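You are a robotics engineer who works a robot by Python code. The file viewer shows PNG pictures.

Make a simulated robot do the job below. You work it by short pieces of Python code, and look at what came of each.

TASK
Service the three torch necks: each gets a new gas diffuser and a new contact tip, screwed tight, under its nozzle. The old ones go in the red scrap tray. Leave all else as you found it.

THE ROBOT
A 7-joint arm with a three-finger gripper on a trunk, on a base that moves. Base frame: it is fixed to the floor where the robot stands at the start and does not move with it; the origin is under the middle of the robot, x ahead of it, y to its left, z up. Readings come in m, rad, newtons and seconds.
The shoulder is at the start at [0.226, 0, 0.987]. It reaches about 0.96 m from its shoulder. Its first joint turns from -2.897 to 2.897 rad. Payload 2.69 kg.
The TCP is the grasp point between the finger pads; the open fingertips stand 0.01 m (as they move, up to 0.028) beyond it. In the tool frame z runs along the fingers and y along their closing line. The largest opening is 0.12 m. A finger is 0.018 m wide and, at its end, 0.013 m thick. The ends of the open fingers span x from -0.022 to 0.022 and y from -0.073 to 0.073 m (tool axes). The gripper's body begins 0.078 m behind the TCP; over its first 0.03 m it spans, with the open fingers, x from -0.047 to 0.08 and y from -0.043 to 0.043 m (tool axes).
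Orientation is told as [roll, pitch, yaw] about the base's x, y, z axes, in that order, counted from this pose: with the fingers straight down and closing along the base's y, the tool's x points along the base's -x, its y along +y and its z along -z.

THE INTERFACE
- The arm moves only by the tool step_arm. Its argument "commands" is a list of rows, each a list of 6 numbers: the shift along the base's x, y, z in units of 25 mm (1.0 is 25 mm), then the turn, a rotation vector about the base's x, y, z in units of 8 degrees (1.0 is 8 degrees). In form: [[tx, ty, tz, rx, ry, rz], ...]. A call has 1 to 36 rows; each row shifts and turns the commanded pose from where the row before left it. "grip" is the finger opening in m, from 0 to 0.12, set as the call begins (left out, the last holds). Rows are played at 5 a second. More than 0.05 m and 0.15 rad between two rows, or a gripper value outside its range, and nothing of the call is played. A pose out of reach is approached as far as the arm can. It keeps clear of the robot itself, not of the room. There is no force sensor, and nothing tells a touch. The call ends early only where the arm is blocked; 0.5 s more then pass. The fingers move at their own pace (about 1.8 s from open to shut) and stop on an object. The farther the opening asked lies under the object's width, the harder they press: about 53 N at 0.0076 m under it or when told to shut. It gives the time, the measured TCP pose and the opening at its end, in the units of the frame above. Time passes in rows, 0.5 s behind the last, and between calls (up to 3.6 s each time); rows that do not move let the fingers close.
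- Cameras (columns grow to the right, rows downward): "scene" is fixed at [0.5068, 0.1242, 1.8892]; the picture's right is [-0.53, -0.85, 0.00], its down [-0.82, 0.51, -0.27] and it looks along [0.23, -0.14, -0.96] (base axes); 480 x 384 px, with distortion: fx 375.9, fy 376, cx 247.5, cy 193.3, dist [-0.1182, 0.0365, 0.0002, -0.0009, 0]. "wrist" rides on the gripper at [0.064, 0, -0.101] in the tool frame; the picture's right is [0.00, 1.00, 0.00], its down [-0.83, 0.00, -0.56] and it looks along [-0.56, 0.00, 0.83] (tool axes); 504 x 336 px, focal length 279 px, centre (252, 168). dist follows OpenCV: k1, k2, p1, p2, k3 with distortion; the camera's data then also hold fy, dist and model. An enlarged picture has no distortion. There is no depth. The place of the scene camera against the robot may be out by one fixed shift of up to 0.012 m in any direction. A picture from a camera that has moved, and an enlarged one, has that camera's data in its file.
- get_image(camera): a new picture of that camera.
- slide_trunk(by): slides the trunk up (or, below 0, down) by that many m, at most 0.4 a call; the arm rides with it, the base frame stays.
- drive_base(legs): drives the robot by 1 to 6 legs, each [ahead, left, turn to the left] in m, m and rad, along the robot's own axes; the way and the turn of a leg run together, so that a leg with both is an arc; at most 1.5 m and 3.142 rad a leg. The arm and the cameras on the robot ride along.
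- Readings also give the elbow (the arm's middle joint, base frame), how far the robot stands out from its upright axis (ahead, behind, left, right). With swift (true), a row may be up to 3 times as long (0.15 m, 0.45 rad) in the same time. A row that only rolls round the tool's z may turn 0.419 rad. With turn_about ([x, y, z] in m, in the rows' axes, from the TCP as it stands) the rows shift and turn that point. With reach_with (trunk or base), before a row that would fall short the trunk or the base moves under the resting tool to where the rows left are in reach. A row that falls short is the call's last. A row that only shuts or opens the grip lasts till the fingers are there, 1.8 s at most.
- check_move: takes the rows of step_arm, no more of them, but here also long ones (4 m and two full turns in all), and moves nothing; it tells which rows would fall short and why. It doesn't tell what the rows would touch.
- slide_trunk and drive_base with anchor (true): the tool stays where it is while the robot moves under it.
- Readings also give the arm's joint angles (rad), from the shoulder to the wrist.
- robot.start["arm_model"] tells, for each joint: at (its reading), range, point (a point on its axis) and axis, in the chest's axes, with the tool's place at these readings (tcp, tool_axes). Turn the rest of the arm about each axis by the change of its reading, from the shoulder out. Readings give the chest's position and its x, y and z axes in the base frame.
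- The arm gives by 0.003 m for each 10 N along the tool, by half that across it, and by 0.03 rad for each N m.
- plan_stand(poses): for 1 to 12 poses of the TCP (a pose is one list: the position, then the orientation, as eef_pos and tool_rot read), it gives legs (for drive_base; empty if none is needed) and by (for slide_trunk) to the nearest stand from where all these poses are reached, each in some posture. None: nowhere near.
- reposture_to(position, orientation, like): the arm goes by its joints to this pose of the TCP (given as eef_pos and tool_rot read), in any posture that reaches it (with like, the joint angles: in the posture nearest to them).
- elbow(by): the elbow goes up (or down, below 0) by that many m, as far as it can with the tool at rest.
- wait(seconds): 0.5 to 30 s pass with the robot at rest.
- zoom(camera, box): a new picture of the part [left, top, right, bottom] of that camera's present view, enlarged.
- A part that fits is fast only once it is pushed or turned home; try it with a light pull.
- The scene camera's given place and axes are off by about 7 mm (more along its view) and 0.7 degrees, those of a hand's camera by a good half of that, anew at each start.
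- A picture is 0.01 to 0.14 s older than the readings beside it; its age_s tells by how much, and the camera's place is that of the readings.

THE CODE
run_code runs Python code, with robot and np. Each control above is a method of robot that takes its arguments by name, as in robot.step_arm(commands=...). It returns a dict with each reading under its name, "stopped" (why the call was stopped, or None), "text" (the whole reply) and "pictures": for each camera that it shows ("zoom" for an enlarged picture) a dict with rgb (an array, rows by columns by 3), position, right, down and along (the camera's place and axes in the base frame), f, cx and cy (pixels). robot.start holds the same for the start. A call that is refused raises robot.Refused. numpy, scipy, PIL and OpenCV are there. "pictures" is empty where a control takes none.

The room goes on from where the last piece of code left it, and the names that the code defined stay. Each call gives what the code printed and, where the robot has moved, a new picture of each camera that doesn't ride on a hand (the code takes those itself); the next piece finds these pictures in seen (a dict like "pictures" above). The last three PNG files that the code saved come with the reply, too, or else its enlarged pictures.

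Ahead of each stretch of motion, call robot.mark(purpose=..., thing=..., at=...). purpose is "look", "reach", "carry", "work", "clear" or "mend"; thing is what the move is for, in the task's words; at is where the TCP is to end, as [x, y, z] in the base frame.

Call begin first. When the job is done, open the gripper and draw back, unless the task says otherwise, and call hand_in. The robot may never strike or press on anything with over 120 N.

Request:
begin()

```text
The code runs in /workdir/runs/start0.
t: 0.0
eef_pos: [0.3474, -0.2903, 0.9814]
tool_rot: [0.002, 0.0, 0.001]
grip_width: 0.1203
joint angles: [-0.082, 1.96, 1.042, 2.197, 0.941, 1.726, 0.869]
elbow: [0.5564, -0.0048, 1.1399]
trunk travel left (down, up): [-0.564, 0.05]
robot x, y, heading: [-0.0015, -0.0001, -0.001]
stands out: [0.632, 0.306, 0.306, 0.373]
chest position: [0.1258, -0.0004, 0.9871]
chest axes: [[1.0, 0.0, 0.0], [0.0, 1.0, 0.0], [0.0, 0.0, 1.0]]
at 0 s; pictures: scene
```

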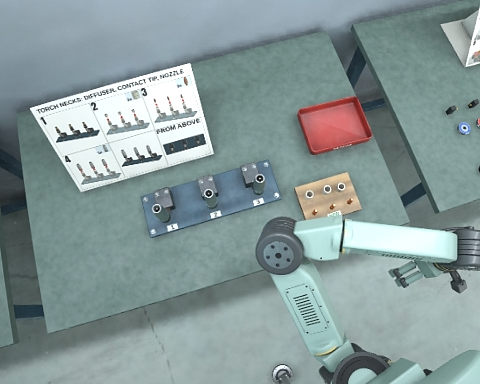

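```python
print(robot.start.keys())
print(robot.start['text'] if 'text' in robot.start else '')
print(robot.start['arm_model'])
from PIL import Image
def save(p,name):
    Image.fromarray(p['rgb']).save(name)
r=robot.zoom(camera='scene',box=[25,55,225,200])
print(r['pictures'].keys()); p=r['pictures']['zoom']; print({k:v for k,v in p.items() if k!='rgb'}, p['rgb'].shape)
save(p,'a.png')
r=robot.zoom(camera='scene',box=[130,140,290,250]);save(r['pictures']['zoom'],'b.png')
r=robot.zoom(camera='scene',box=[285,160,375,230]);save(r['pictures']['zoom'],'c.png')
```

```text
dict_keys(['stopped', 'text', 't', 'eef_pos', 'tool_rot', 'grip_width', 'joint angles', 'elbow', 'trunk travel left (down, up)', 'robot x, y, heading', 'stands out', 'chest position', 'chest axes', 'pictures', 'arm_model'])
t: 0.0
eef_pos: [0.3474, -0.2903, 0.9814]
tool_rot: [0.002, 0.0, 0.001]
grip_width: 0.1203
joint angles: [-0.082, 1.96, 1.042, 2.197, 0.941, 1.726, 0.869]
elbow: [0.5564, -0.0048, 1.1399]
trunk travel left (down, up): [-0.564, 0.05]
robot x, y, heading: [-0.0015, -0.0001, -0.001]
stands out: [0.632, 0.306, 0.306, 0.373]
chest position: [0.1258, -0.0004, 0.9871]
chest axes: [[1.0, 0.0, 0.0], [0.0, 1.0, 0.0], [0.0, 0.0, 1.0]]
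{'at': [-0.08238, 1.9607, 1.04231, 2.19685, 0.94161, 1.72648, 0.8697], 'range': [[-2.86234, 2.86234], [-1.15192, 2.16421], [-2.56563, 2.56563], [0.03491, 2.56563], [-2.86234, 2.86234], [-2.00713, 2.00713], [-3.00197, 3.00197]], 'point': [[0.1, 0.0, 0.1], [0.1, 0.0, 0.0], [0.1996, 0.0082, 0.0411], [0.4276, -0.0035, 0.1533], [0.3781, -0.1064, 0.1917], [0.2221, -0.2912, 0.2297], [0.2221, -0.2912, 0.1597]], 'axis': [[0.0, 0.0, -1.0], [0.0823, -0.9966, 0.0], [0.9218, 0.0761, 0.3802], [0.3687, -0.4755, -0.7987], [-0.6373, -0.7549, 0.1552], [0.7641, -0.6451, -0.0001], [-0.0002, -0.0001, -1.0]], 'slides': [False, False, False, False, False, False, False], 'tcp': [0.222, -0.2912, -0.0057], 'tool_axes': [[-1.0, 0.0001, 0.0002], [0.0001, 1.0, -0.0001], [-0.0002, -0.0001, -1.0]]}
dict_keys(['zoom'])
{'position': array([0.5068, 0.1242, 1.8892]), 'right': array([-0.5254, -0.8508,  0.    ]), 'down': array([-0.8192,  0.5059, -0.27  ]), 'along': array([ 0.2297, -0.1419, -0.9629]), 'f': 851.0, 'cx': 530.9, 'cy': 349.1, 'age_s': 0.052} (384, 480, 3)
at 0 s; pictures: a.png, b.png, c.png
```

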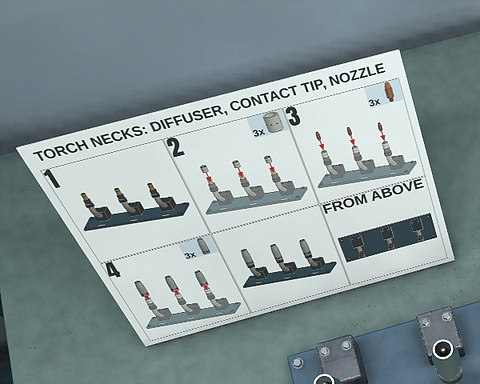

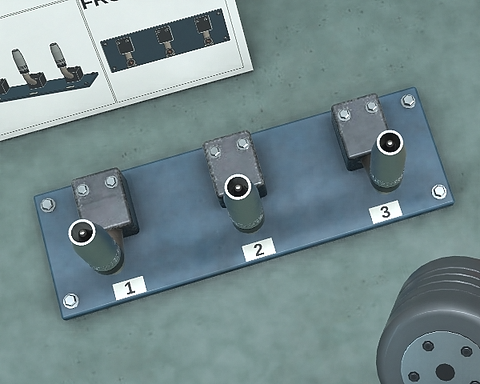

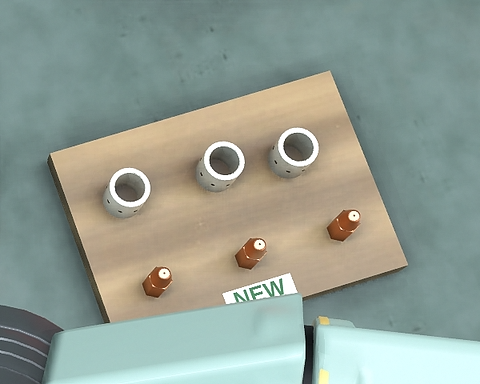

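```python
import cv2
def z(cam,box,name,sc=2):
    r=robot.zoom(camera=cam,box=box);p=r['pictures']['zoom']
    im=Image.fromarray(p['rgb']); im=im.resize((im.width*sc,im.height*sc),Image.BICUBIC); im.save(name)
    return p
z('scene',[35,95,115,159],'a.png')
z('scene',[90,80,170,144],'b.png')
z('scene',[135,70,215,134],'c.png')
```

```text
at 0 s; pictures: a.png, b.png, c.png
```

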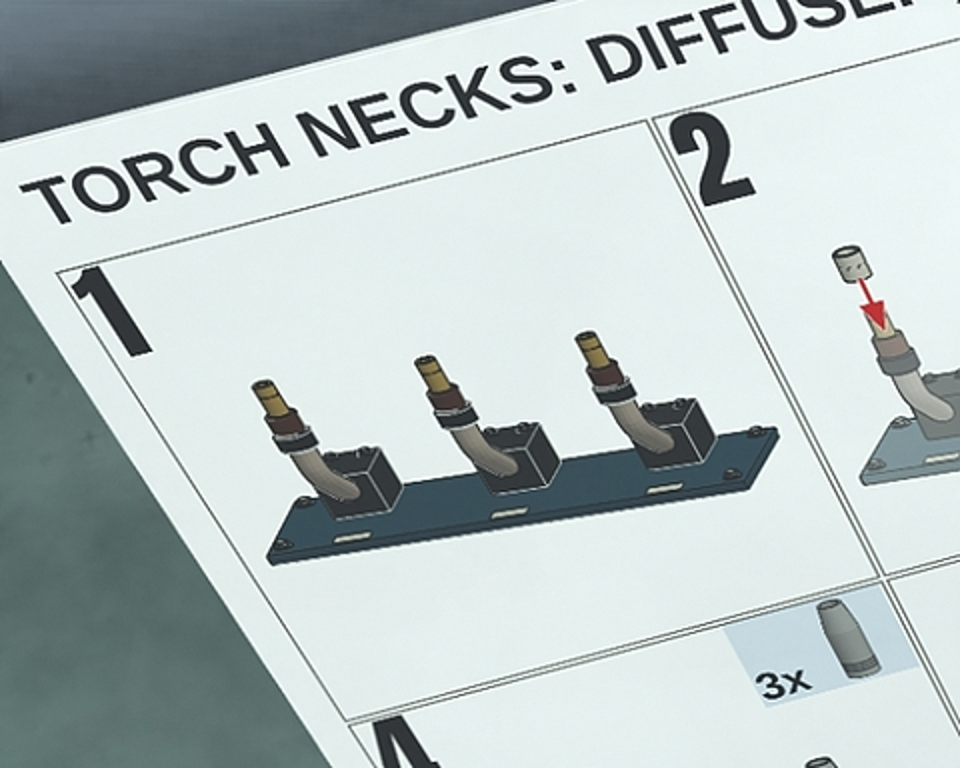

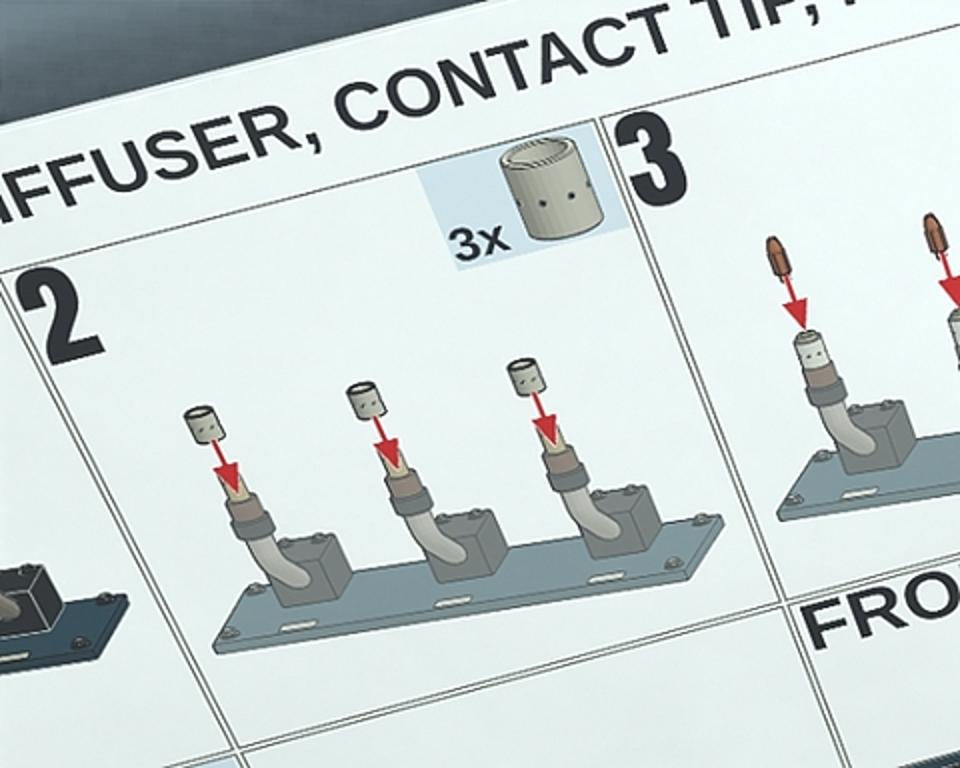

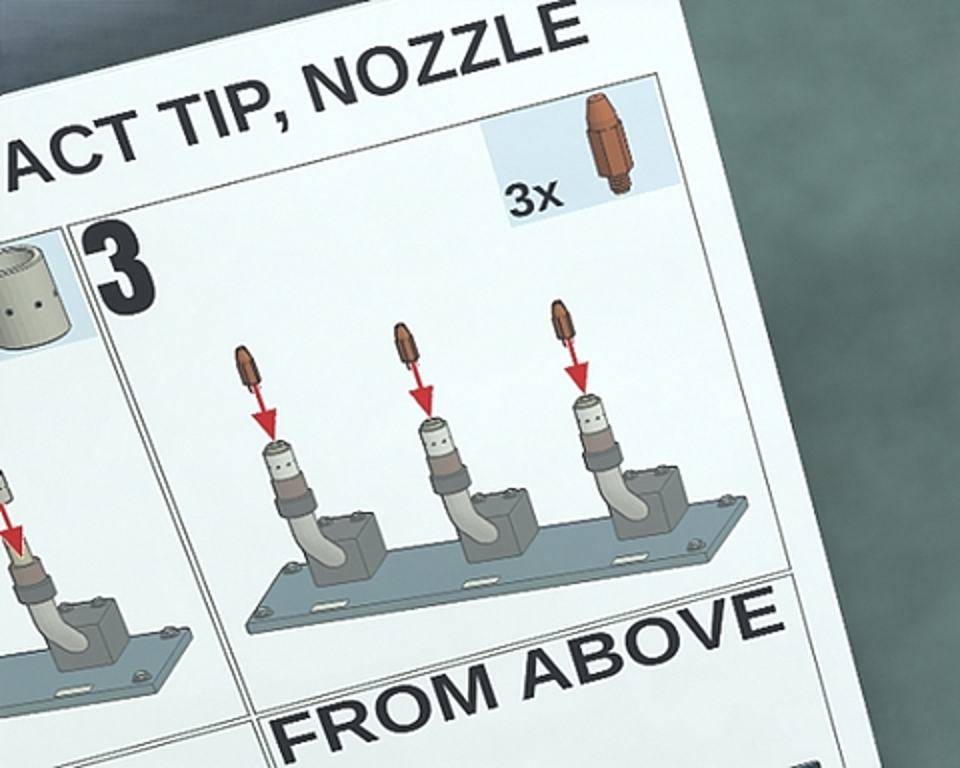

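```python
z('scene',[55,135,135,199],'a.png')
z('scene',[115,115,215,185],'b.png')
r=robot.get_image(camera='wrist');p=r['pictures']['wrist'];save(p,'c.png');print({k:v for k,v in p.items() if k!='rgb'})
```

```text
{'position': array([ 0.2831, -0.2923,  1.0833]), 'right': array([-4.9e-03,  1.0e+00,  1.0e-04]), 'down': array([0.8315, 0.0041, 0.5555]), 'along': array([ 0.5554,  0.0028, -0.8315]), 'f': 279.4, 'cx': 252.0, 'cy': 168.0, 'age_s': 0.056}
at 0 s; pictures: a.png, b.png, c.png
```

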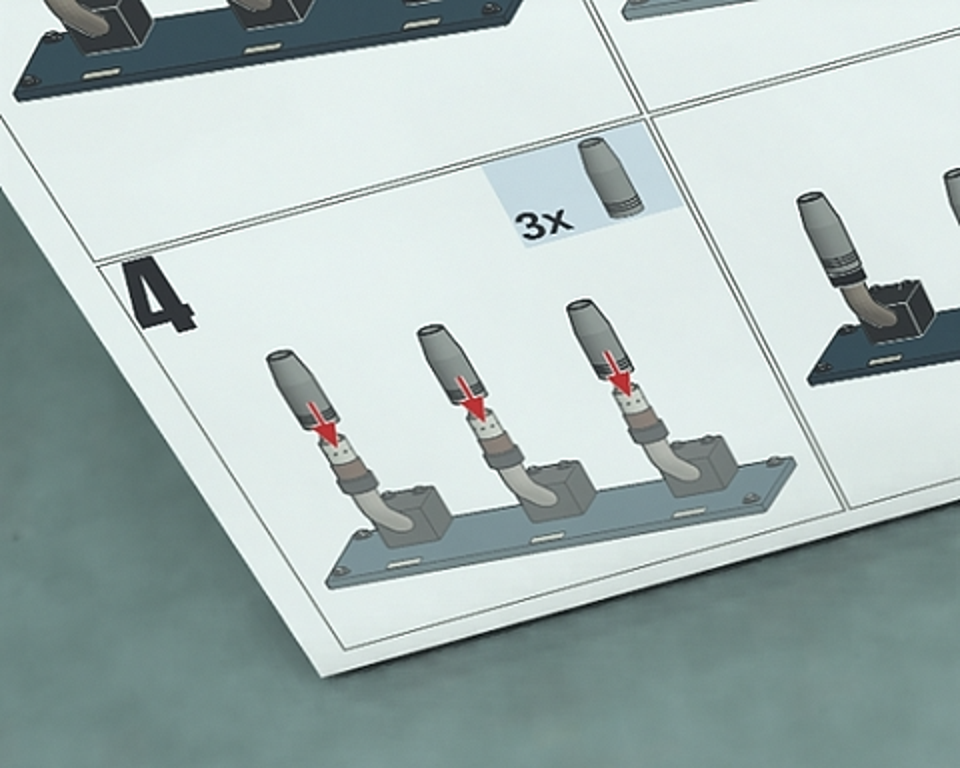

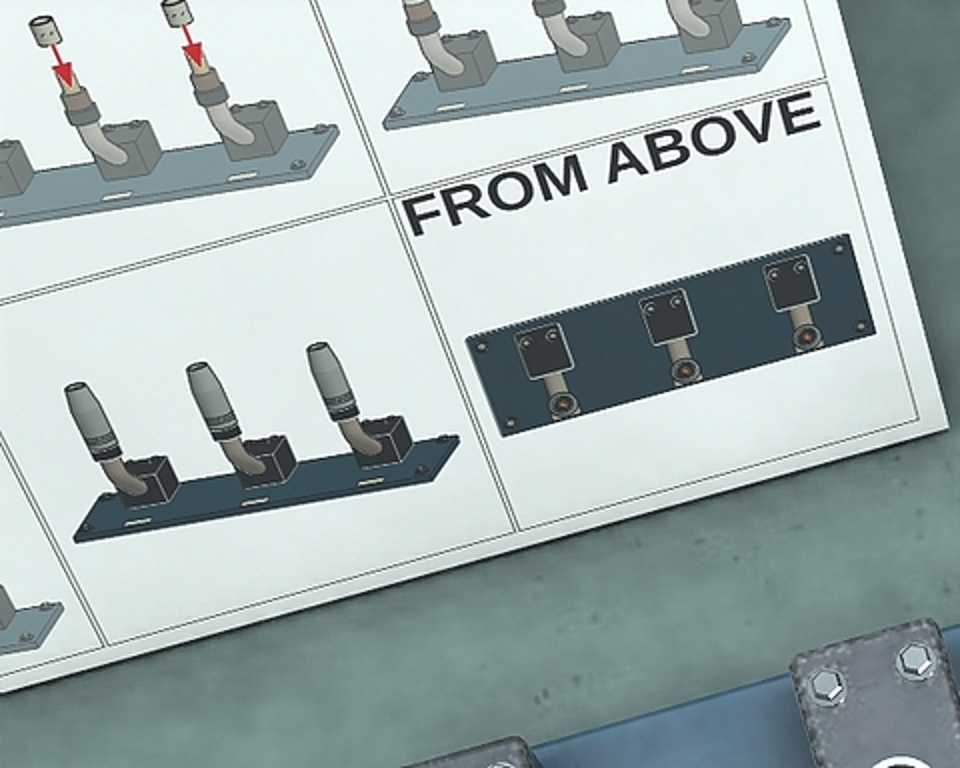

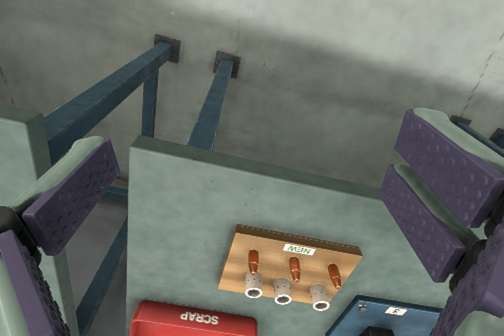

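```python
W0=z('wrist',[210,215,375,325],'a.png')
S0=z('scene',[285,160,375,232],'b.png')
S1=z('scene',[285,85,385,165],'c.png')
for p in (W0,S0,S1): print({k:v for k,v in p.items() if k!='rgb'},p['rgb'].shape)
```

```text
{'position': array([ 0.2831, -0.2923,  1.0833]), 'right': array([-4.9e-03,  1.0e+00,  1.0e-04]), 'down': array([0.8315, 0.0041, 0.5555]), 'along': array([ 0.5554,  0.0028, -0.8315]), 'f': 853.5, 'cx': 128.3, 'cy': -143.6, 'age_s': 0.056} (336, 504, 3)
{'position': array([0.5068, 0.1242, 1.8892]), 'right': array([-0.5254, -0.8508,  0.    ]), 'down': array([-0.8192,  0.5059, -0.27  ]), 'along': array([ 0.2297, -0.1419, -0.9629]), 'f': 1961.5, 'cx': -196.0, 'cy': 177.7, 'age_s': 0.052} (384, 480, 3)
{'position': array([0.5068, 0.1242, 1.8892]), 'right': array([-0.5254, -0.8508,  0.    ]), 'down': array([-0.8192,  0.5059, -0.27  ]), 'along': array([ 0.2297, -0.1419, -0.9629]), 'f': 1740.0, 'cx': -173.9, 'cy': 514.9, 'age_s': 0.052} (384, 480, 3)
at 0 s; pictures: a.png, b.png, c.png
```

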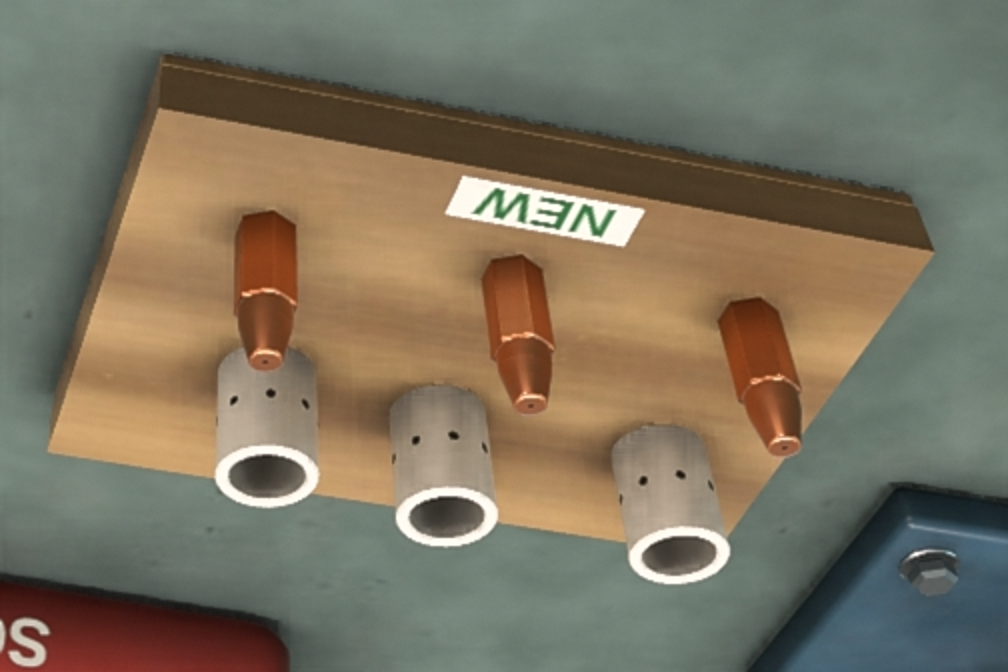

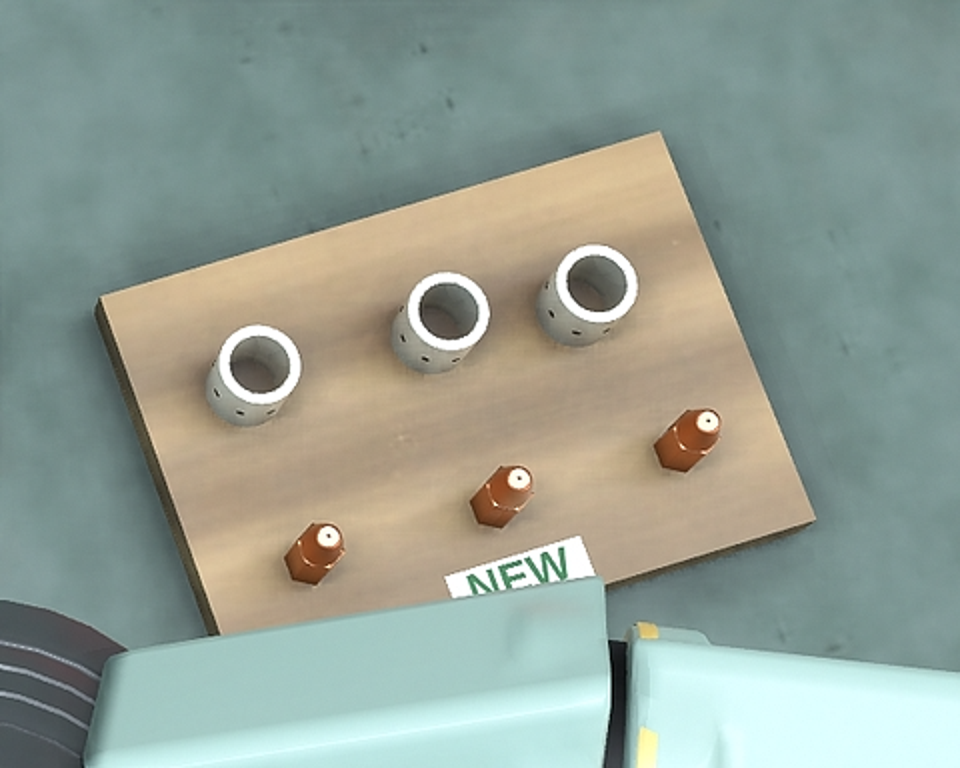

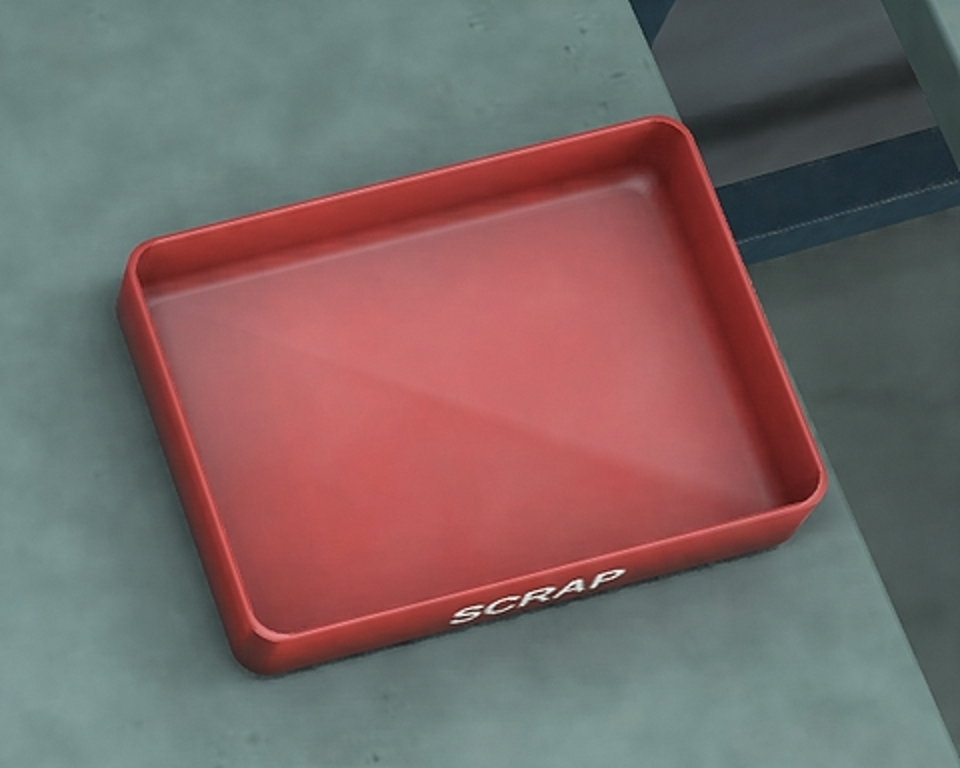

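```python
def ray(p,u,v,sc=2):
    u=(u+0.5)/sc-0.5; v=(v+0.5)/sc-0.5
    d=np.array(p['along'])+np.array(p['right'])*(u-p['cx'])/p['f']+np.array(p['down'])*(v-p['cy'])/p['f']
    return np.array(p['position']),d/np.linalg.norm(d)
def tri(rays):
    A=np.zeros((3,3));b=np.zeros(3)
    for o,d in rays:
        M=np.eye(3)-np.outer(d,d);A+=M;b+=M@o
    x=np.linalg.solve(A,b)
    return x,[np.linalg.norm((np.eye(3)-np.outer(d,d))@(x-o)) for o,d in rays]
def onz(r,zz):
    o,d=r; return o+d*(zz-o[2])/d[2]
def proj(p,X,sc=2):
    v=np.array(X)-p['position']; zc=v@p['along']
    return np.array([(p['cx']+p['f']*(v@p['right'])/zc+0.5)*sc-0.5,(p['cy']+p['f']*(v@p['down'])/zc+0.5)*sc-0.5])
np.set_printoptions(precision=4,suppress=True,linewidth=160)
pairs={'dA':((267,476),(597,283)),'dB':((446,517),(449,311)),'dC':((679,555),(260,365)),
'tA':((265,360),(708,421)),'tB':((531,404),(519,478)),'tC':((785,446),(329,537)),
'c1':((159,108),(815,519)),'c2':((49,451),(660,131)),'c3':((731,540),(101,297))}
for k,(w,s) in pairs.items():
    print(k,*tri([ray(W0,*w),ray(S0,*s)]))
S2=z('scene',[135,175,205,231],'a.png')
S3=z('scene',[180,165,250,221],'b.png')
S4=z('scene',[220,155,290,211],'c.png')
```

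```text
dA [ 0.6307 -0.2794  0.8593] [np.float64(0.01002686108685307), np.float64(0.01002686108685289)]
dB [ 0.6459 -0.2393  0.8597] [np.float64(0.00951792724899629), np.float64(0.009517927248996392)]
dC [ 0.6608 -0.1852  0.8602] [np.float64(0.008660254670042831), np.float64(0.008660254670042871)]
tA [ 0.5827 -0.2803  0.864 ] [np.float64(0.009972709280736534), np.float64(0.009972709280736366)]
tB [ 0.5972 -0.2259  0.8643] [np.float64(0.008835343642335245), np.float64(0.008835343642335302)]
tC [ 0.6109 -0.1715  0.8652] [np.float64(0.007877796934166813), np.float64(0.007877796934166752)]
c1 [ 0.5467 -0.3024  0.8292] [np.float64(0.010080940346166483), np.float64(0.010080940346166278)]
c2 [ 0.6601 -0.3313  0.8345] [np.float64(0.010559183949587206), np.float64(0.010559183949587094)]
c3 [ 0.7033 -0.163   0.8333] [np.float64(0.0053611110037224095), np.float64(0.005361111003722594)]
at 0 s; pictures: a.png, b.png, c.png
```

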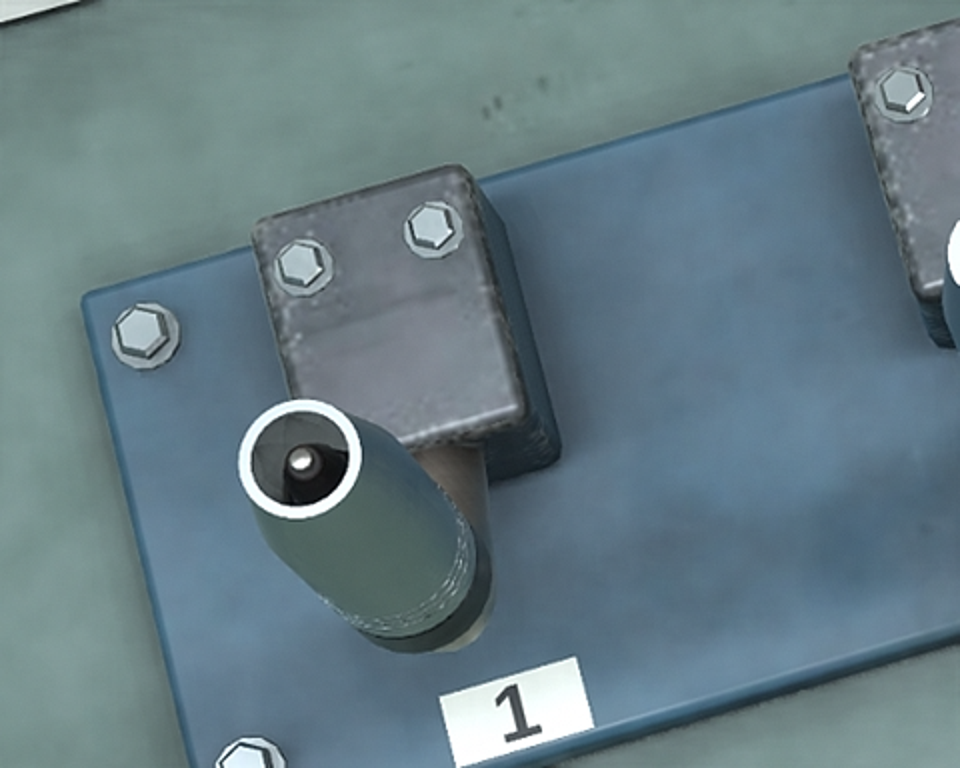

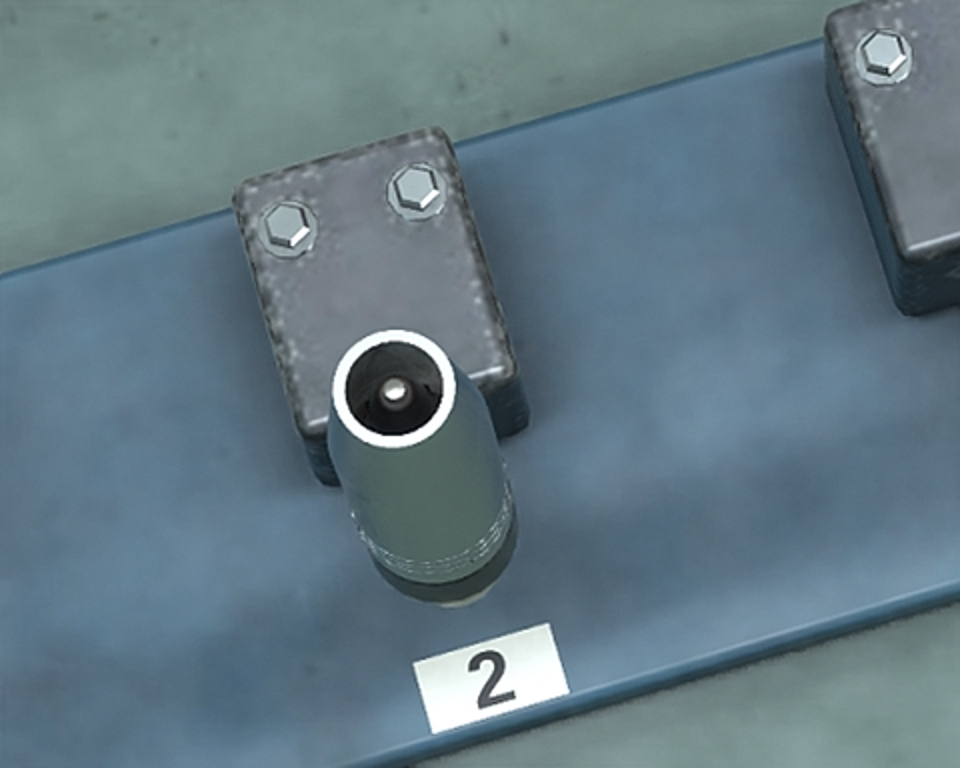

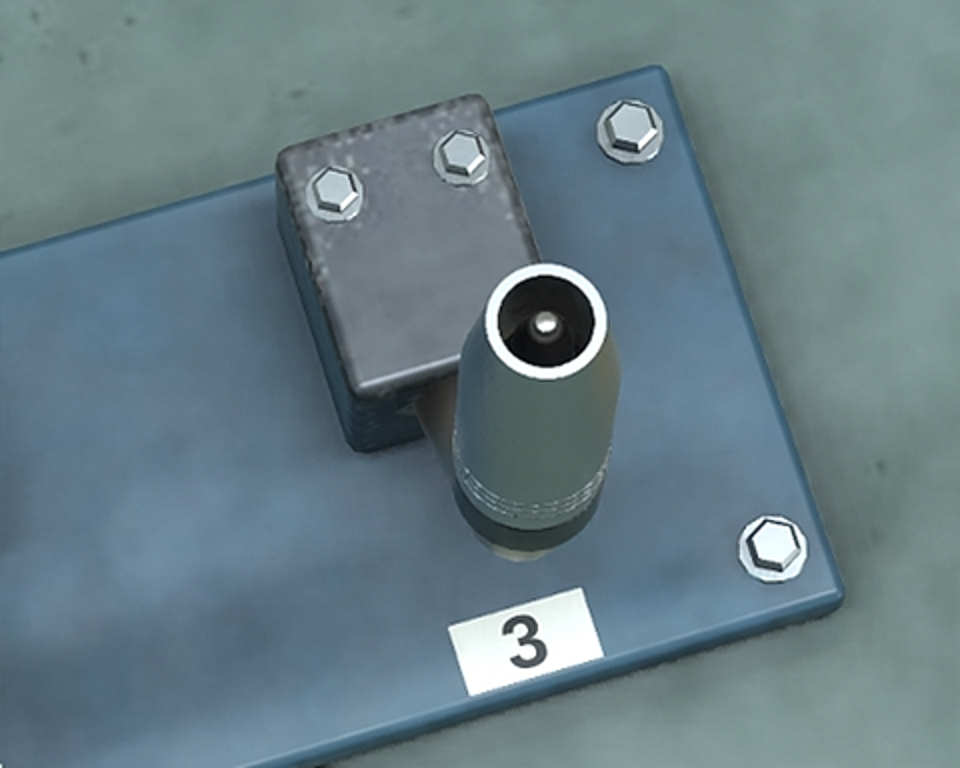

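```python
print(S2['f'],S3['f'],S4['f'])
tops=[(S2,300,459),(S3,394,388),(S4,546,321)]
for zz in (0.96,0.98,1.0):
    print(zz,[onz(ray(*t),zz) for t in tops])
bots=[(S2,415,575),(S3,442,528),(S4,530,480)]
for zz in (0.88,0.90,0.92):
    print(zz,[onz(ray(*t),zz) for t in bots])
print('bolts',[onz(ray(*t),0.825) for t in [(S2,143,332),(S2,250,762),(S4,632,127),(S4,774,545)]])
print('tray',[onz(ray(S1,*t),0.85) for t in [(130,248),(685,112),(830,497),(258,645)]])
W1=z('wrist',[320,270,420,336],'a.png')
print(robot.start['eef_pos'],robot.start['tool_rot'],robot.start['joint angles'])
W2=z('wrist',[340,80,504,300],'b.png')
W3=z('wrist',[0,110,164,330],'c.png')
sp=robot.start['pictures']['scene']
def rays(u,v):
    K=np.array([[375.9,0,247.5],[0,376,193.3],[0,0,1]]);n=cv2.undistortPoints(np.array([[[u,v]]],float),K,np.array([-0.1182,0.0365,0.0002,-0.0009,0]))[0,0]
    d=sp['along']+sp['right']*n[0]+sp['down']*n[1]; return sp['position'],d/np.linalg.norm(d)
print('table',[onz(rays(*t),0.81) for t in [(48,332),(410,222),(326,31),(17,115)]])
print('placard bottom',[onz(rays(*t),0.81) for t in [(81,191),(214,154)]])
for zz in (0.95,1.0,1.05): print('placard top',[onz(rays(*t),zz) for t in [(29,108),(191,64)]])
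```

```text
2535.7 2567.1 2571.2
0.96 [array([0.8161, 0.2061, 0.96  ]), array([0.7811, 0.0723, 0.96  ]), array([ 0.746 , -0.0613,  0.96  ])]
0.98 [array([0.8094, 0.2043, 0.98  ]), array([0.7752, 0.0734, 0.98  ]), array([ 0.7409, -0.0573,  0.98  ])]
1.0 [array([0.8028, 0.2025, 1.    ]), array([0.7693, 0.0745, 1.    ]), array([ 0.7357, -0.0533,  1.    ])]
0.88 [array([0.8091, 0.2046, 0.88  ]), array([0.7741, 0.0743, 0.88  ]), array([ 0.7395, -0.0563,  0.88  ])]
0.9 [array([0.8031, 0.203 , 0.9   ]), array([0.7688, 0.0753, 0.9   ]), array([ 0.7349, -0.0527,  0.9   ])]
0.92 [array([0.7971, 0.2014, 0.92  ]), array([0.7635, 0.0763, 0.92  ]), array([ 0.7302, -0.0491,  0.92  ])]
bolts [array([0.904 , 0.2336, 0.825 ]), array([0.8082, 0.2579, 0.825 ]), array([ 0.8087, -0.1282,  0.825 ]), array([ 0.7123, -0.103 ,  0.825 ])]
tray [array([ 0.9005, -0.3047,  0.85  ]), array([ 0.8448, -0.4909,  0.85  ]), array([ 0.707 , -0.4478,  0.85  ]), array([ 0.7619, -0.2611,  0.85  ])]
[0.3474, -0.2903, 0.9814] [0.002, 0.0, 0.001] [-0.082, 1.96, 1.042, 2.197, 0.941, 1.726, 0.869]
table [array([0.7142, 0.6562, 0.81  ]), array([ 0.4334, -0.4012,  0.81  ]), array([ 1.1216, -0.5788,  0.81  ]), array([1.3972, 0.4751, 0.81  ])]
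placard bottom [array([1.0375, 0.3937, 0.81  ]), array([ 0.9253, -0.0131,  0.81  ])]
placard top [array([1.2828, 0.39  , 0.95  ]), array([ 1.1516, -0.0801,  0.95  ])]
placard top [array([1.2414, 0.3758, 1.    ]), array([ 1.1173, -0.0692,  1.    ])]
placard top [array([1.2001, 0.3617, 1.05  ]), array([ 1.083 , -0.0583,  1.05  ])]
at 0 s; pictures: a.png, b.png, c.png
```

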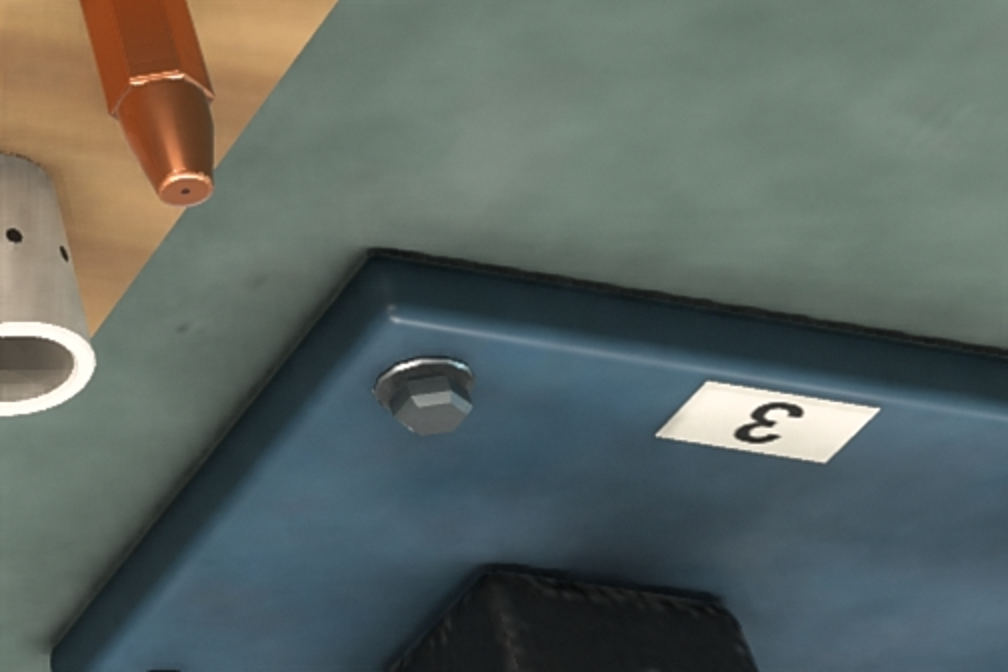

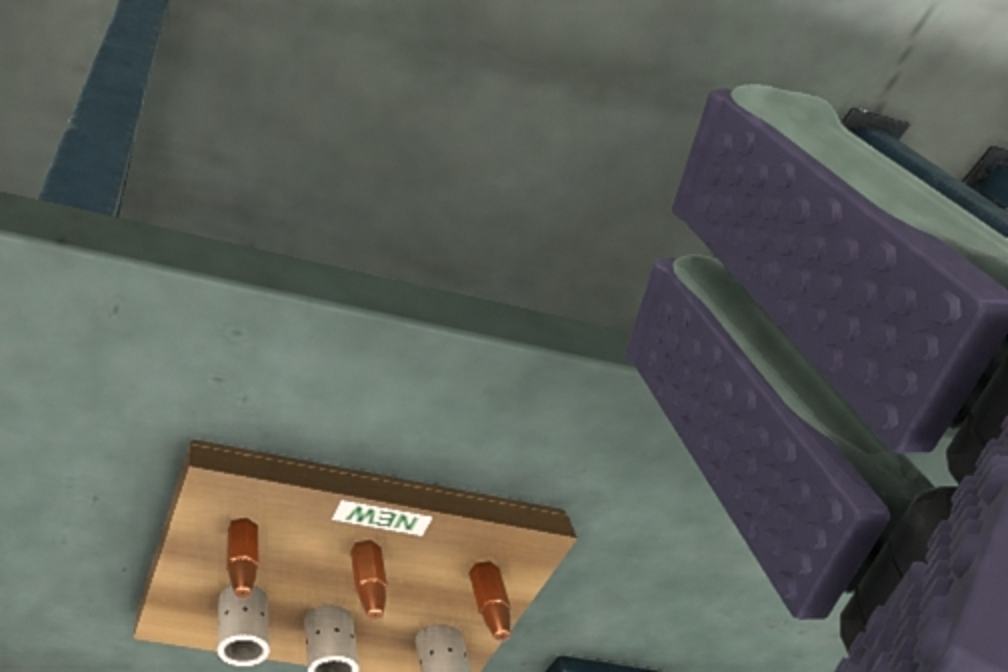

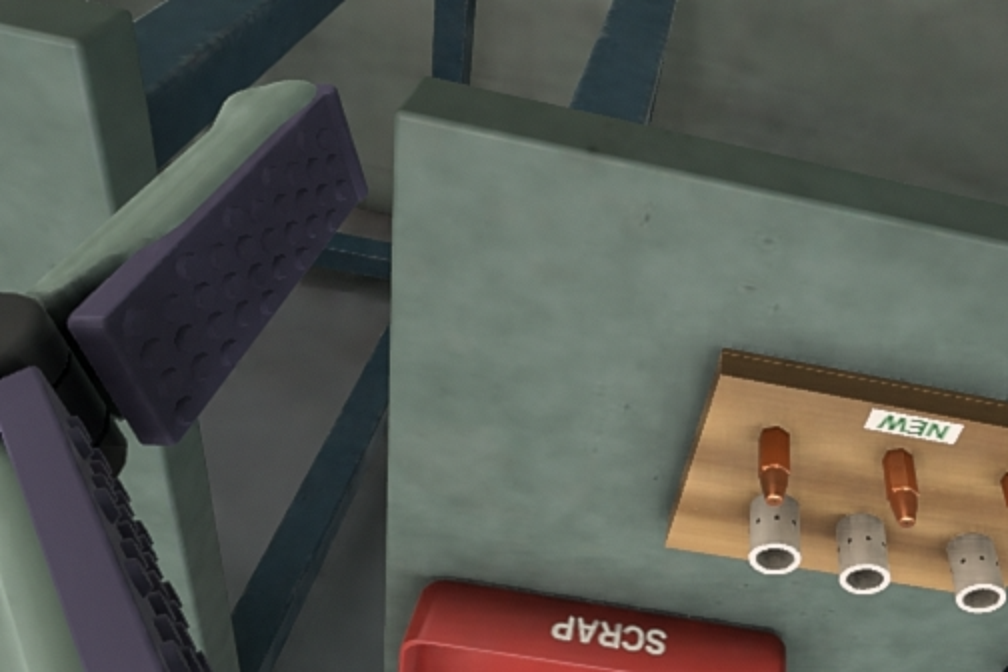

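```python
from scipy.spatial.transform import Rotation as Rot
poses=[[0.80,0.21,1.12,0,0,-0.26],[0.80,0.21,0.95,0,0,-0.26],[0.80,-0.35,0.90,0,0,-0.26],[0.80,-0.35,1.0,0,0,-0.26],[0.58,-0.28,0.86,0,0,-0.26],[0.68,0.24,0.86,0,0,-0.26]]
r=robot.plan_stand(poses=poses);print(r['text'])
cur=np.array(robot.start['eef_pos'])
for P in poses:
    d=(np.array(P[:3])-cur)/0.025
    r=robot.check_move(commands=[[0,0,4,0,0,0],[d[0],d[1],d[2]-4,0,0,np.degrees(P[5])/8]]);print(P,r['text'])
```

```text
legs: [[0.225, 0.0, 0.0]]
by: 0.0
[0.8, 0.21, 1.12, 0, 0, -0.26] would fall short: row 2 (row 2: joint 2, 6, 7 at its end (1 is at the shoulder); short by 0.092 m and 0.035 rad; no clear posture reaches the last pose from here; it does with the base 0.1 m ahead and 0.0 to the left; it does with the tool turned by [0.14, -0.227, 0.0] rad about the base axes; with reach_with the robot looks for a place from which the rows are in reach)
[0.8, 0.21, 0.95, 0, 0, -0.26] would fall short: row 2 (row 2: joint 6, 7 at its end (1 is at the shoulder); short by 0.036 m and 0.017 rad; another posture of the arm reaches the last pose; with reach_with the robot looks for a place from which the rows are in reach)
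[0.8, -0.35, 0.9, 0, 0, -0.26] every row is in reach
[0.8, -0.35, 1.0, 0, 0, -0.26] every row is in reach
[0.58, -0.28, 0.86, 0, 0, -0.26] every row is in reach
[0.68, 0.24, 0.86, 0, 0, -0.26] every row is in reach
at 0 s; pictures: scene
```

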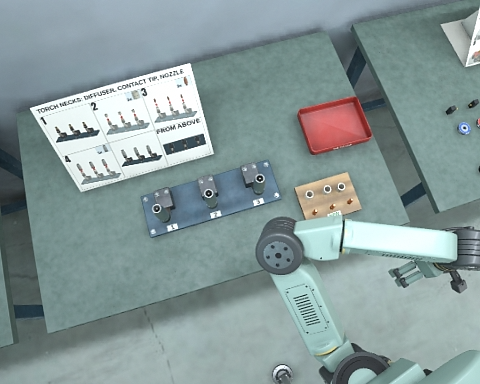

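```python
AM=robot.start['arm_model']
q0=np.array(AM['at']);RG=np.array(AM['range']);PT=np.array(AM['point']);AX=np.array(AM['axis']);AX/=np.linalg.norm(AX,axis=1)[:,None]
T0=np.array(AM['tcp']);R0=np.array(AM['tool_axes']).T
def fk(q,full=False):
    R=np.eye(3);t=np.zeros(3);pts=[];axs=[]
    for i in range(7):
        pts.append(R@PT[i]+t);axs.append(R@AX[i])
        Ri=Rot.from_rotvec(AX[i]*(q[i]-q0[i])).as_matrix()
        t=t+R@(PT[i]-Ri@PT[i]);R=R@Ri
    p=R@T0+t
    if full: return p,R@R0,np.array(pts),np.array(axs)
    return p,R@R0
RD=np.diag([-1.,1,-1])
def Rtool(rpy): return Rot.from_euler('xyz',rpy).as_matrix()@RD
def ik(p,R,q,it=60):
    q=q.copy()
    for k in range(it):
        pp,RR,pts,axs=fk(q,True)
        e=np.r_[p-pp,0.3*Rot.from_matrix(R@RR.T).as_rotvec()]
        if np.linalg.norm(e)<1e-5:break
        J=np.vstack([np.cross(axs,pp-pts).T,0.3*axs.T])
        dq=J.T@np.linalg.solve(J@J.T+1e-4*np.eye(6),e)
        q=np.clip(q+dq*min(1,0.2/np.abs(dq).max()),RG[:,0],RG[:,1])
    return q,np.linalg.norm(e)
for bx,by,bh in [(0.15,0,0),(0.2,0,0),(0.17,-0.045,-0.26),(0.2,0.05,0),(0.2,0.1,-0.26)]:
    print('base',bx,by,bh)
    Rb=Rot.from_euler('z',bh).as_matrix();ch=np.array([bx,by,0])+Rb@np.array([0.1273,0,0.9871])
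    q=q0.copy();prev=fk(q)[0]
    for P in [[0.80,0.21,1.10],[0.80,0.21,0.96],[0.68,0.24,0.87],[0.735,-0.05,1.08],[0.80,-0.35,0.90],[0.58,-0.28,0.86]]:
        tp=Rb.T@(np.array(P)-ch)
        for s in np.linspace(0,1,12): q,e=ik(prev+(tp-prev)*s,Rb.T@Rtool([0,0,-0.26]),q)
        prev=tp
        print('  ',P,np.round(q,2),round(e,4),np.round(Rb@fk(q,True)[2][3]+ch,2))
```

```text
base 0.15 0 0
   [0.8, 0.21, 1.1] [-1.3   2.04  1.12  1.45  1.11  2.01  3.  ] 0.0121 [0.49 0.29 1.16]
   [0.8, 0.21, 0.96] [-1.37  1.82  1.23  1.75  1.26  1.85  2.94] 0.0 [0.48 0.33 1.09]
   [0.68, 0.24, 0.87] [-1.74  1.64  1.27  2.15  1.34  1.78  2.96] 0.0 [0.35 0.36 1.02]
   [0.735, -0.05, 1.08] [-1.06  2.16  1.04  1.86  0.83  1.82  2.34] 0.0 [0.55 0.24 1.2 ]
   [0.8, -0.35, 0.9] [-0.1   2.04  1.68  1.53  1.1   1.5   2.02] 0.0 [ 0.7  -0.    1.15]
   [0.58, -0.28, 0.86] [-0.31  2.16  1.48  2.29  1.05  1.25  1.48] 0.0 [0.67 0.06 1.19]
base 0.2 0 0
   [0.8, 0.21, 1.1] [-1.45  2.04  1.06  1.6   1.03  2.01  3.  ] 0.0 [0.5  0.31 1.17]
   [0.8, 0.21, 0.96] [-1.52  1.85  1.21  1.9   1.18  1.8   2.92] 0.0 [0.48 0.34 1.1 ]
   [0.68, 0.24, 0.87] [-1.9   1.67  1.25  2.27  1.29  1.75  2.99] 0.0 [0.34 0.35 1.03]
   [0.735, -0.05, 1.08] [-1.16  2.16  0.92  1.98  0.75  1.81  2.27] 0.0 [0.57 0.25 1.21]
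   [0.8, -0.35, 0.9] [-0.13  2.08  1.64  1.68  1.07  1.46  1.9 ] 0.0 [0.75 0.01 1.16]
   [0.58, -0.28, 0.86] [-0.25  2.16  1.43  2.37  1.05  1.25  1.32] 0.0 [0.72 0.04 1.19]
base 0.17 -0.045 -0.26
   [0.8, 0.21, 1.1] [-1.6   1.97  1.11  1.25  1.27  2.01  3.  ] 0.1003 [0.5  0.21 1.14]
   [0.8, 0.21, 0.96] [-1.67  1.66  1.11  1.58  1.47  2.01  3.  ] 0.0561 [0.48 0.24 1.03]
   [0.68, 0.24, 0.87] [-2.02  1.43  1.15  1.94  1.55  2.01  3.  ] 0.0739 [0.35 0.25 0.95]
   [0.735, -0.05, 1.08] [-1.5   1.99  0.92  1.89  0.92  1.98  2.48] 0.0 [0.52 0.19 1.15]
   [0.8, -0.35, 0.9] [-0.68  2.01  1.53  1.81  1.13  1.51  2.02] 0.0 [ 0.7  -0.    1.14]
   [0.58, -0.28, 0.86] [-0.95  2.08  1.28  2.54  1.05  1.31  1.55] 0.0 [0.65 0.07 1.17]
base 0.2 0.05 0
   [0.8, 0.21, 1.1] [-1.39  2.04  1.01  1.67  0.99  2.01  2.85] 0.0 [0.51 0.35 1.17]
   [0.8, 0.21, 0.96] [-1.45  1.84  1.18  1.97  1.15  1.81  2.78] 0.0 [0.5  0.39 1.1 ]
   [0.68, 0.24, 0.87] [-1.83  1.65  1.22  2.37  1.26  1.76  2.82] 0.0 [0.37 0.4  1.03]
   [0.735, -0.05, 1.08] [-0.98  2.16  0.95  1.96  0.77  1.81  2.13] 0.0 [0.61 0.27 1.21]
   [0.8, -0.35, 0.9] [0.02 2.04 1.67 1.54 1.1  1.5  1.88] 0.0 [0.75 0.01 1.15]
   [0.58, -0.28, 0.86] [-0.07  2.16  1.52  2.23  1.06  1.26  1.31] 0.0 [0.73 0.04 1.19]
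base 0.2 0.1 -0.26
   [0.8, 0.21, 1.1] [-1.64  2.04  1.03  1.64  1.01  2.01  2.88] 0.0 [0.51 0.34 1.17]
   [0.8, 0.21, 0.96] [-1.71  1.85  1.19  1.94  1.17  1.81  2.81] 0.0 [0.49 0.38 1.1 ]
   [0.68, 0.24, 0.87] [-2.08  1.66  1.23  2.33  1.27  1.75  2.85] 0.0 [0.36 0.4  1.03]
   [0.735, -0.05, 1.08] [-1.26  2.16  0.96  1.94  0.78  1.81  2.16] 0.0 [0.6  0.27 1.21]
   [0.8, -0.35, 0.9] [-0.26  2.04  1.67  1.54  1.1   1.5   1.9 ] 0.0 [0.74 0.01 1.15]
   [0.58, -0.28, 0.86] [-0.37  2.16  1.51  2.25  1.06  1.26  1.33] 0.0 [0.72 0.04 1.19]
at 0 s; pictures: none, as the robot has not moved
```

```python
def seq_check(off,pts,start=None):
    cur=np.array(robot.start['eef_pos']);yaw=0;rows=[]
    for P in pts:
        t=np.array(P[:3])-off
        rows.append(list((t-cur)/0.025)+[0,0,np.degrees(P[3]-yaw)/8]);cur=t;yaw=P[3]
    return robot.check_move(commands=rows)['text']
pts=[[0.62,-0.1,1.09,0.1],[0.80,0.21,1.08,0.3],[0.80,0.21,0.96,0.3],[0.80,0.21,1.08,0.3],[0.69,0.24,1.05,0.3],[0.69,0.24,0.88,0.3],[0.69,0.24,1.04,0.3],[0.8,0.21,1.04,0.3],[0.735,-0.05,1.08,0],[0.80,-0.35,1.0,0],[0.80,-0.35,0.9,0],[0.58,-0.28,0.93,0],[0.58,-0.28,0.86,0],[0.66,-0.17,0.86,0],[0.66,-0.17,1.04,0],[0.80,0.21,1.04,0.3]]
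for off in [(0.15,0.05,0.04),(0.18,0.08,0.04),(0.2,0.05,0.0),(0.2,0.05,0.04),(0.22,0,0.04),(0.2,0.1,0.04)]:
    print(off,seq_check(np.array(off),pts))
def best_margin(tp,q):
    # scan null space by joint3
    R=Rtool([0,0,1.5]);best=None
    q=q.copy();q[6]=0.5
    for q3 in np.linspace(0.3,1.9,17):
        qq=q.copy();qq[2]=q3
        for k in range(80):
            pp,RR,ps,axs=fk(qq,True)
            e=np.r_[tp-pp,0.3*Rot.from_matrix(R@RR.T).as_rotvec()]
            J=np.vstack([np.cross(axs,pp-ps).T,0.3*axs.T]);J[:,2]=0
            dq=J.T@np.linalg.solve(J@J.T+1e-4*np.eye(6),e);qq+=dq*min(1,0.3/np.abs(dq).max())
            if np.linalg.norm(e)<1e-4:break
        if np.linalg.norm(e)<1e-3:
            m=np.min(np.minimum(qq-RG[:,0],RG[:,1]-qq)[:6])
            if best is None or m>best[0]:best=(round(m,2),np.round(qq,2))
    return best
for off in [(0.15,0.05,0.04),(0.2,0.05,0.0),(0.2,0.05,0.04),(0.2,0.1,0.04)]:
    print(off)
    for P in [[0.80,0.21,1.08],[0.80,0.21,0.98],[0.69,0.24,1.05],[0.735,-0.05,1.08],[0.735,-0.05,0.98],[0.80,-0.35,1.0],[0.58,-0.28,0.86],[0.66,-0.17,1.04]]:
        print('  ',P,best_margin(np.array(P)-np.array(off)-[0.1273,0,0.9871],np.array([-0.9,2.0,1.1,1.9,1,1.7,1.])))
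```

```text
(0.15, 0.05, 0.04) every row is in reach
(0.18, 0.08, 0.04) every row is in reach
(0.2, 0.05, 0.0) every row is in reach
(0.2, 0.05, 0.04) every row is in reach
(0.22, 0, 0.04) every row is in reach
(0.2, 0.1, 0.04) every row is in reach
(0.15, 0.05, 0.04)
   [0.8, 0.21, 1.08] (np.float64(0.14), array([-1.32,  2.03,  1.2 ,  1.67,  1.06,  1.86,  1.13]))
   [0.8, 0.21, 0.98] (np.float64(0.27), array([-1.35,  1.88,  1.3 ,  1.85,  1.2 ,  1.73,  1.07]))
   [0.69, 0.24, 1.05] (np.float64(0.15), array([-1.71,  2.01,  1.1 ,  2.  ,  0.96,  1.76,  1.18]))
   [0.735, -0.05, 1.08] (np.float64(0.07), array([-0.79,  1.92,  1.  ,  1.92,  1.01,  1.94,  0.3 ]))
   [0.735, -0.05, 0.98] (np.float64(0.28), array([-0.87,  1.88,  1.2 ,  2.11,  1.11,  1.71,  0.31]))
   [0.8, -0.35, 1.0] (np.float64(0.21), array([0.07, 1.95, 1.5 , 1.29, 1.22, 1.74, 0.24]))
   [0.58, -0.28, 0.86] (np.float64(0.35), array([-0.1 ,  1.82,  1.5 ,  2.19,  1.33,  1.48, -0.44]))
   [0.66, -0.17, 1.04] (np.float64(0.16), array([-0.52,  2.  ,  1.1 ,  2.04,  0.97,  1.75, -0.04]))
(0.2, 0.05, 0.0)
   [0.8, 0.21, 1.08] (np.float64(0.06), array([-1.46,  2.11,  1.1 ,  1.73,  0.93,  1.88,  1.14]))
   [0.8, 0.21, 0.98] (np.float64(0.21), array([-1.49,  1.96,  1.2 ,  1.94,  1.07,  1.75,  1.07]))
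   [0.69, 0.24, 1.05] (np.float64(0.05), array([-1.75,  1.92,  0.9 ,  2.03,  0.92,  1.95,  1.11]))
   [0.735, -0.05, 1.08] (np.float64(0.08), array([-0.87,  2.04,  0.9 ,  1.96,  0.84,  1.92,  0.25]))
   [0.735, -0.05, 0.98] (np.float64(0.14), array([-0.84,  1.81,  1.  ,  2.18,  1.02,  1.87,  0.14]))
   [0.8, -0.35, 1.0] (np.float64(0.17), array([0.06, 1.99, 1.4 , 1.38, 1.18, 1.8 , 0.12]))
   [0.58, -0.28, 0.86] (np.float64(0.29), array([ 0.01,  1.68,  1.3 ,  2.23,  1.32,  1.72, -0.63]))
   [0.66, -0.17, 1.04] (np.float64(0.06), array([-0.37,  1.89,  0.9 ,  2.06,  0.93,  1.95, -0.29]))
(0.2, 0.05, 0.04)
   [0.8, 0.21, 1.08] (np.float64(0.13), array([-1.45,  2.  ,  1.1 ,  1.82,  1.02,  1.87,  1.08]))
   [0.8, 0.21, 0.98] (np.float64(0.21), array([-1.45,  1.8 ,  1.2 ,  2.  ,  1.2 ,  1.8 ,  1.  ]))
   [0.69, 0.24, 1.05] (np.float64(0.2), array([-1.84,  1.96,  1.  ,  2.12,  0.92,  1.8 ,  1.17]))
   [0.735, -0.05, 1.08] (np.float64(0.04), array([-0.99,  2.12,  1.  ,  2.05,  0.81,  1.74,  0.34]))
   [0.735, -0.05, 0.98] (np.float64(0.25), array([-0.88,  1.82,  1.1 ,  2.25,  1.07,  1.76,  0.17]))
   [0.8, -0.35, 1.0] (np.float64(0.24), array([0.04, 1.91, 1.4 , 1.45, 1.25, 1.77, 0.08]))
   [0.58, -0.28, 0.86] (np.float64(0.3), array([-0.  ,  1.64,  1.4 ,  2.26,  1.4 ,  1.65, -0.64]))
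   [0.66, -0.17, 1.04] (np.float64(0.2), array([-0.45,  1.93,  1.  ,  2.15,  0.94,  1.8 , -0.24]))
(0.2, 0.1, 0.04)
   [0.8, 0.21, 1.08] (np.float64(0.12), array([-1.39,  2.05,  1.1 ,  1.87,  0.96,  1.82,  0.97]))
   [0.8, 0.21, 0.98] (np.float64(0.25), array([-1.38,  1.84,  1.2 ,  2.06,  1.15,  1.76,  0.87]))
   [0.69, 0.24, 1.05] (np.float64(0.1), array([-1.66,  1.84,  0.9 ,  2.18,  0.93,  1.91,  0.91]))
   [0.735, -0.05, 1.08] (np.float64(0.14), array([-0.73,  2.02,  1.  ,  2.  ,  0.9 ,  1.83,  0.14]))
   [0.735, -0.05, 0.98] (np.float64(0.18), array([-0.68,  1.76,  1.1 ,  2.2 ,  1.13,  1.83,  0.02]))
   [0.8, -0.35, 1.0] (np.float64(0.22), array([0.2 , 1.95, 1.5 , 1.28, 1.22, 1.74, 0.13]))
   [0.58, -0.28, 0.86] (np.float64(0.38), array([ 0.11,  1.78,  1.5 ,  2.11,  1.35,  1.52, -0.59]))
   [0.66, -0.17, 1.04] (np.float64(0.15), array([-0.33,  2.01,  1.1 ,  2.05,  0.96,  1.74, -0.24]))
at 0 s; pictures: scene
```

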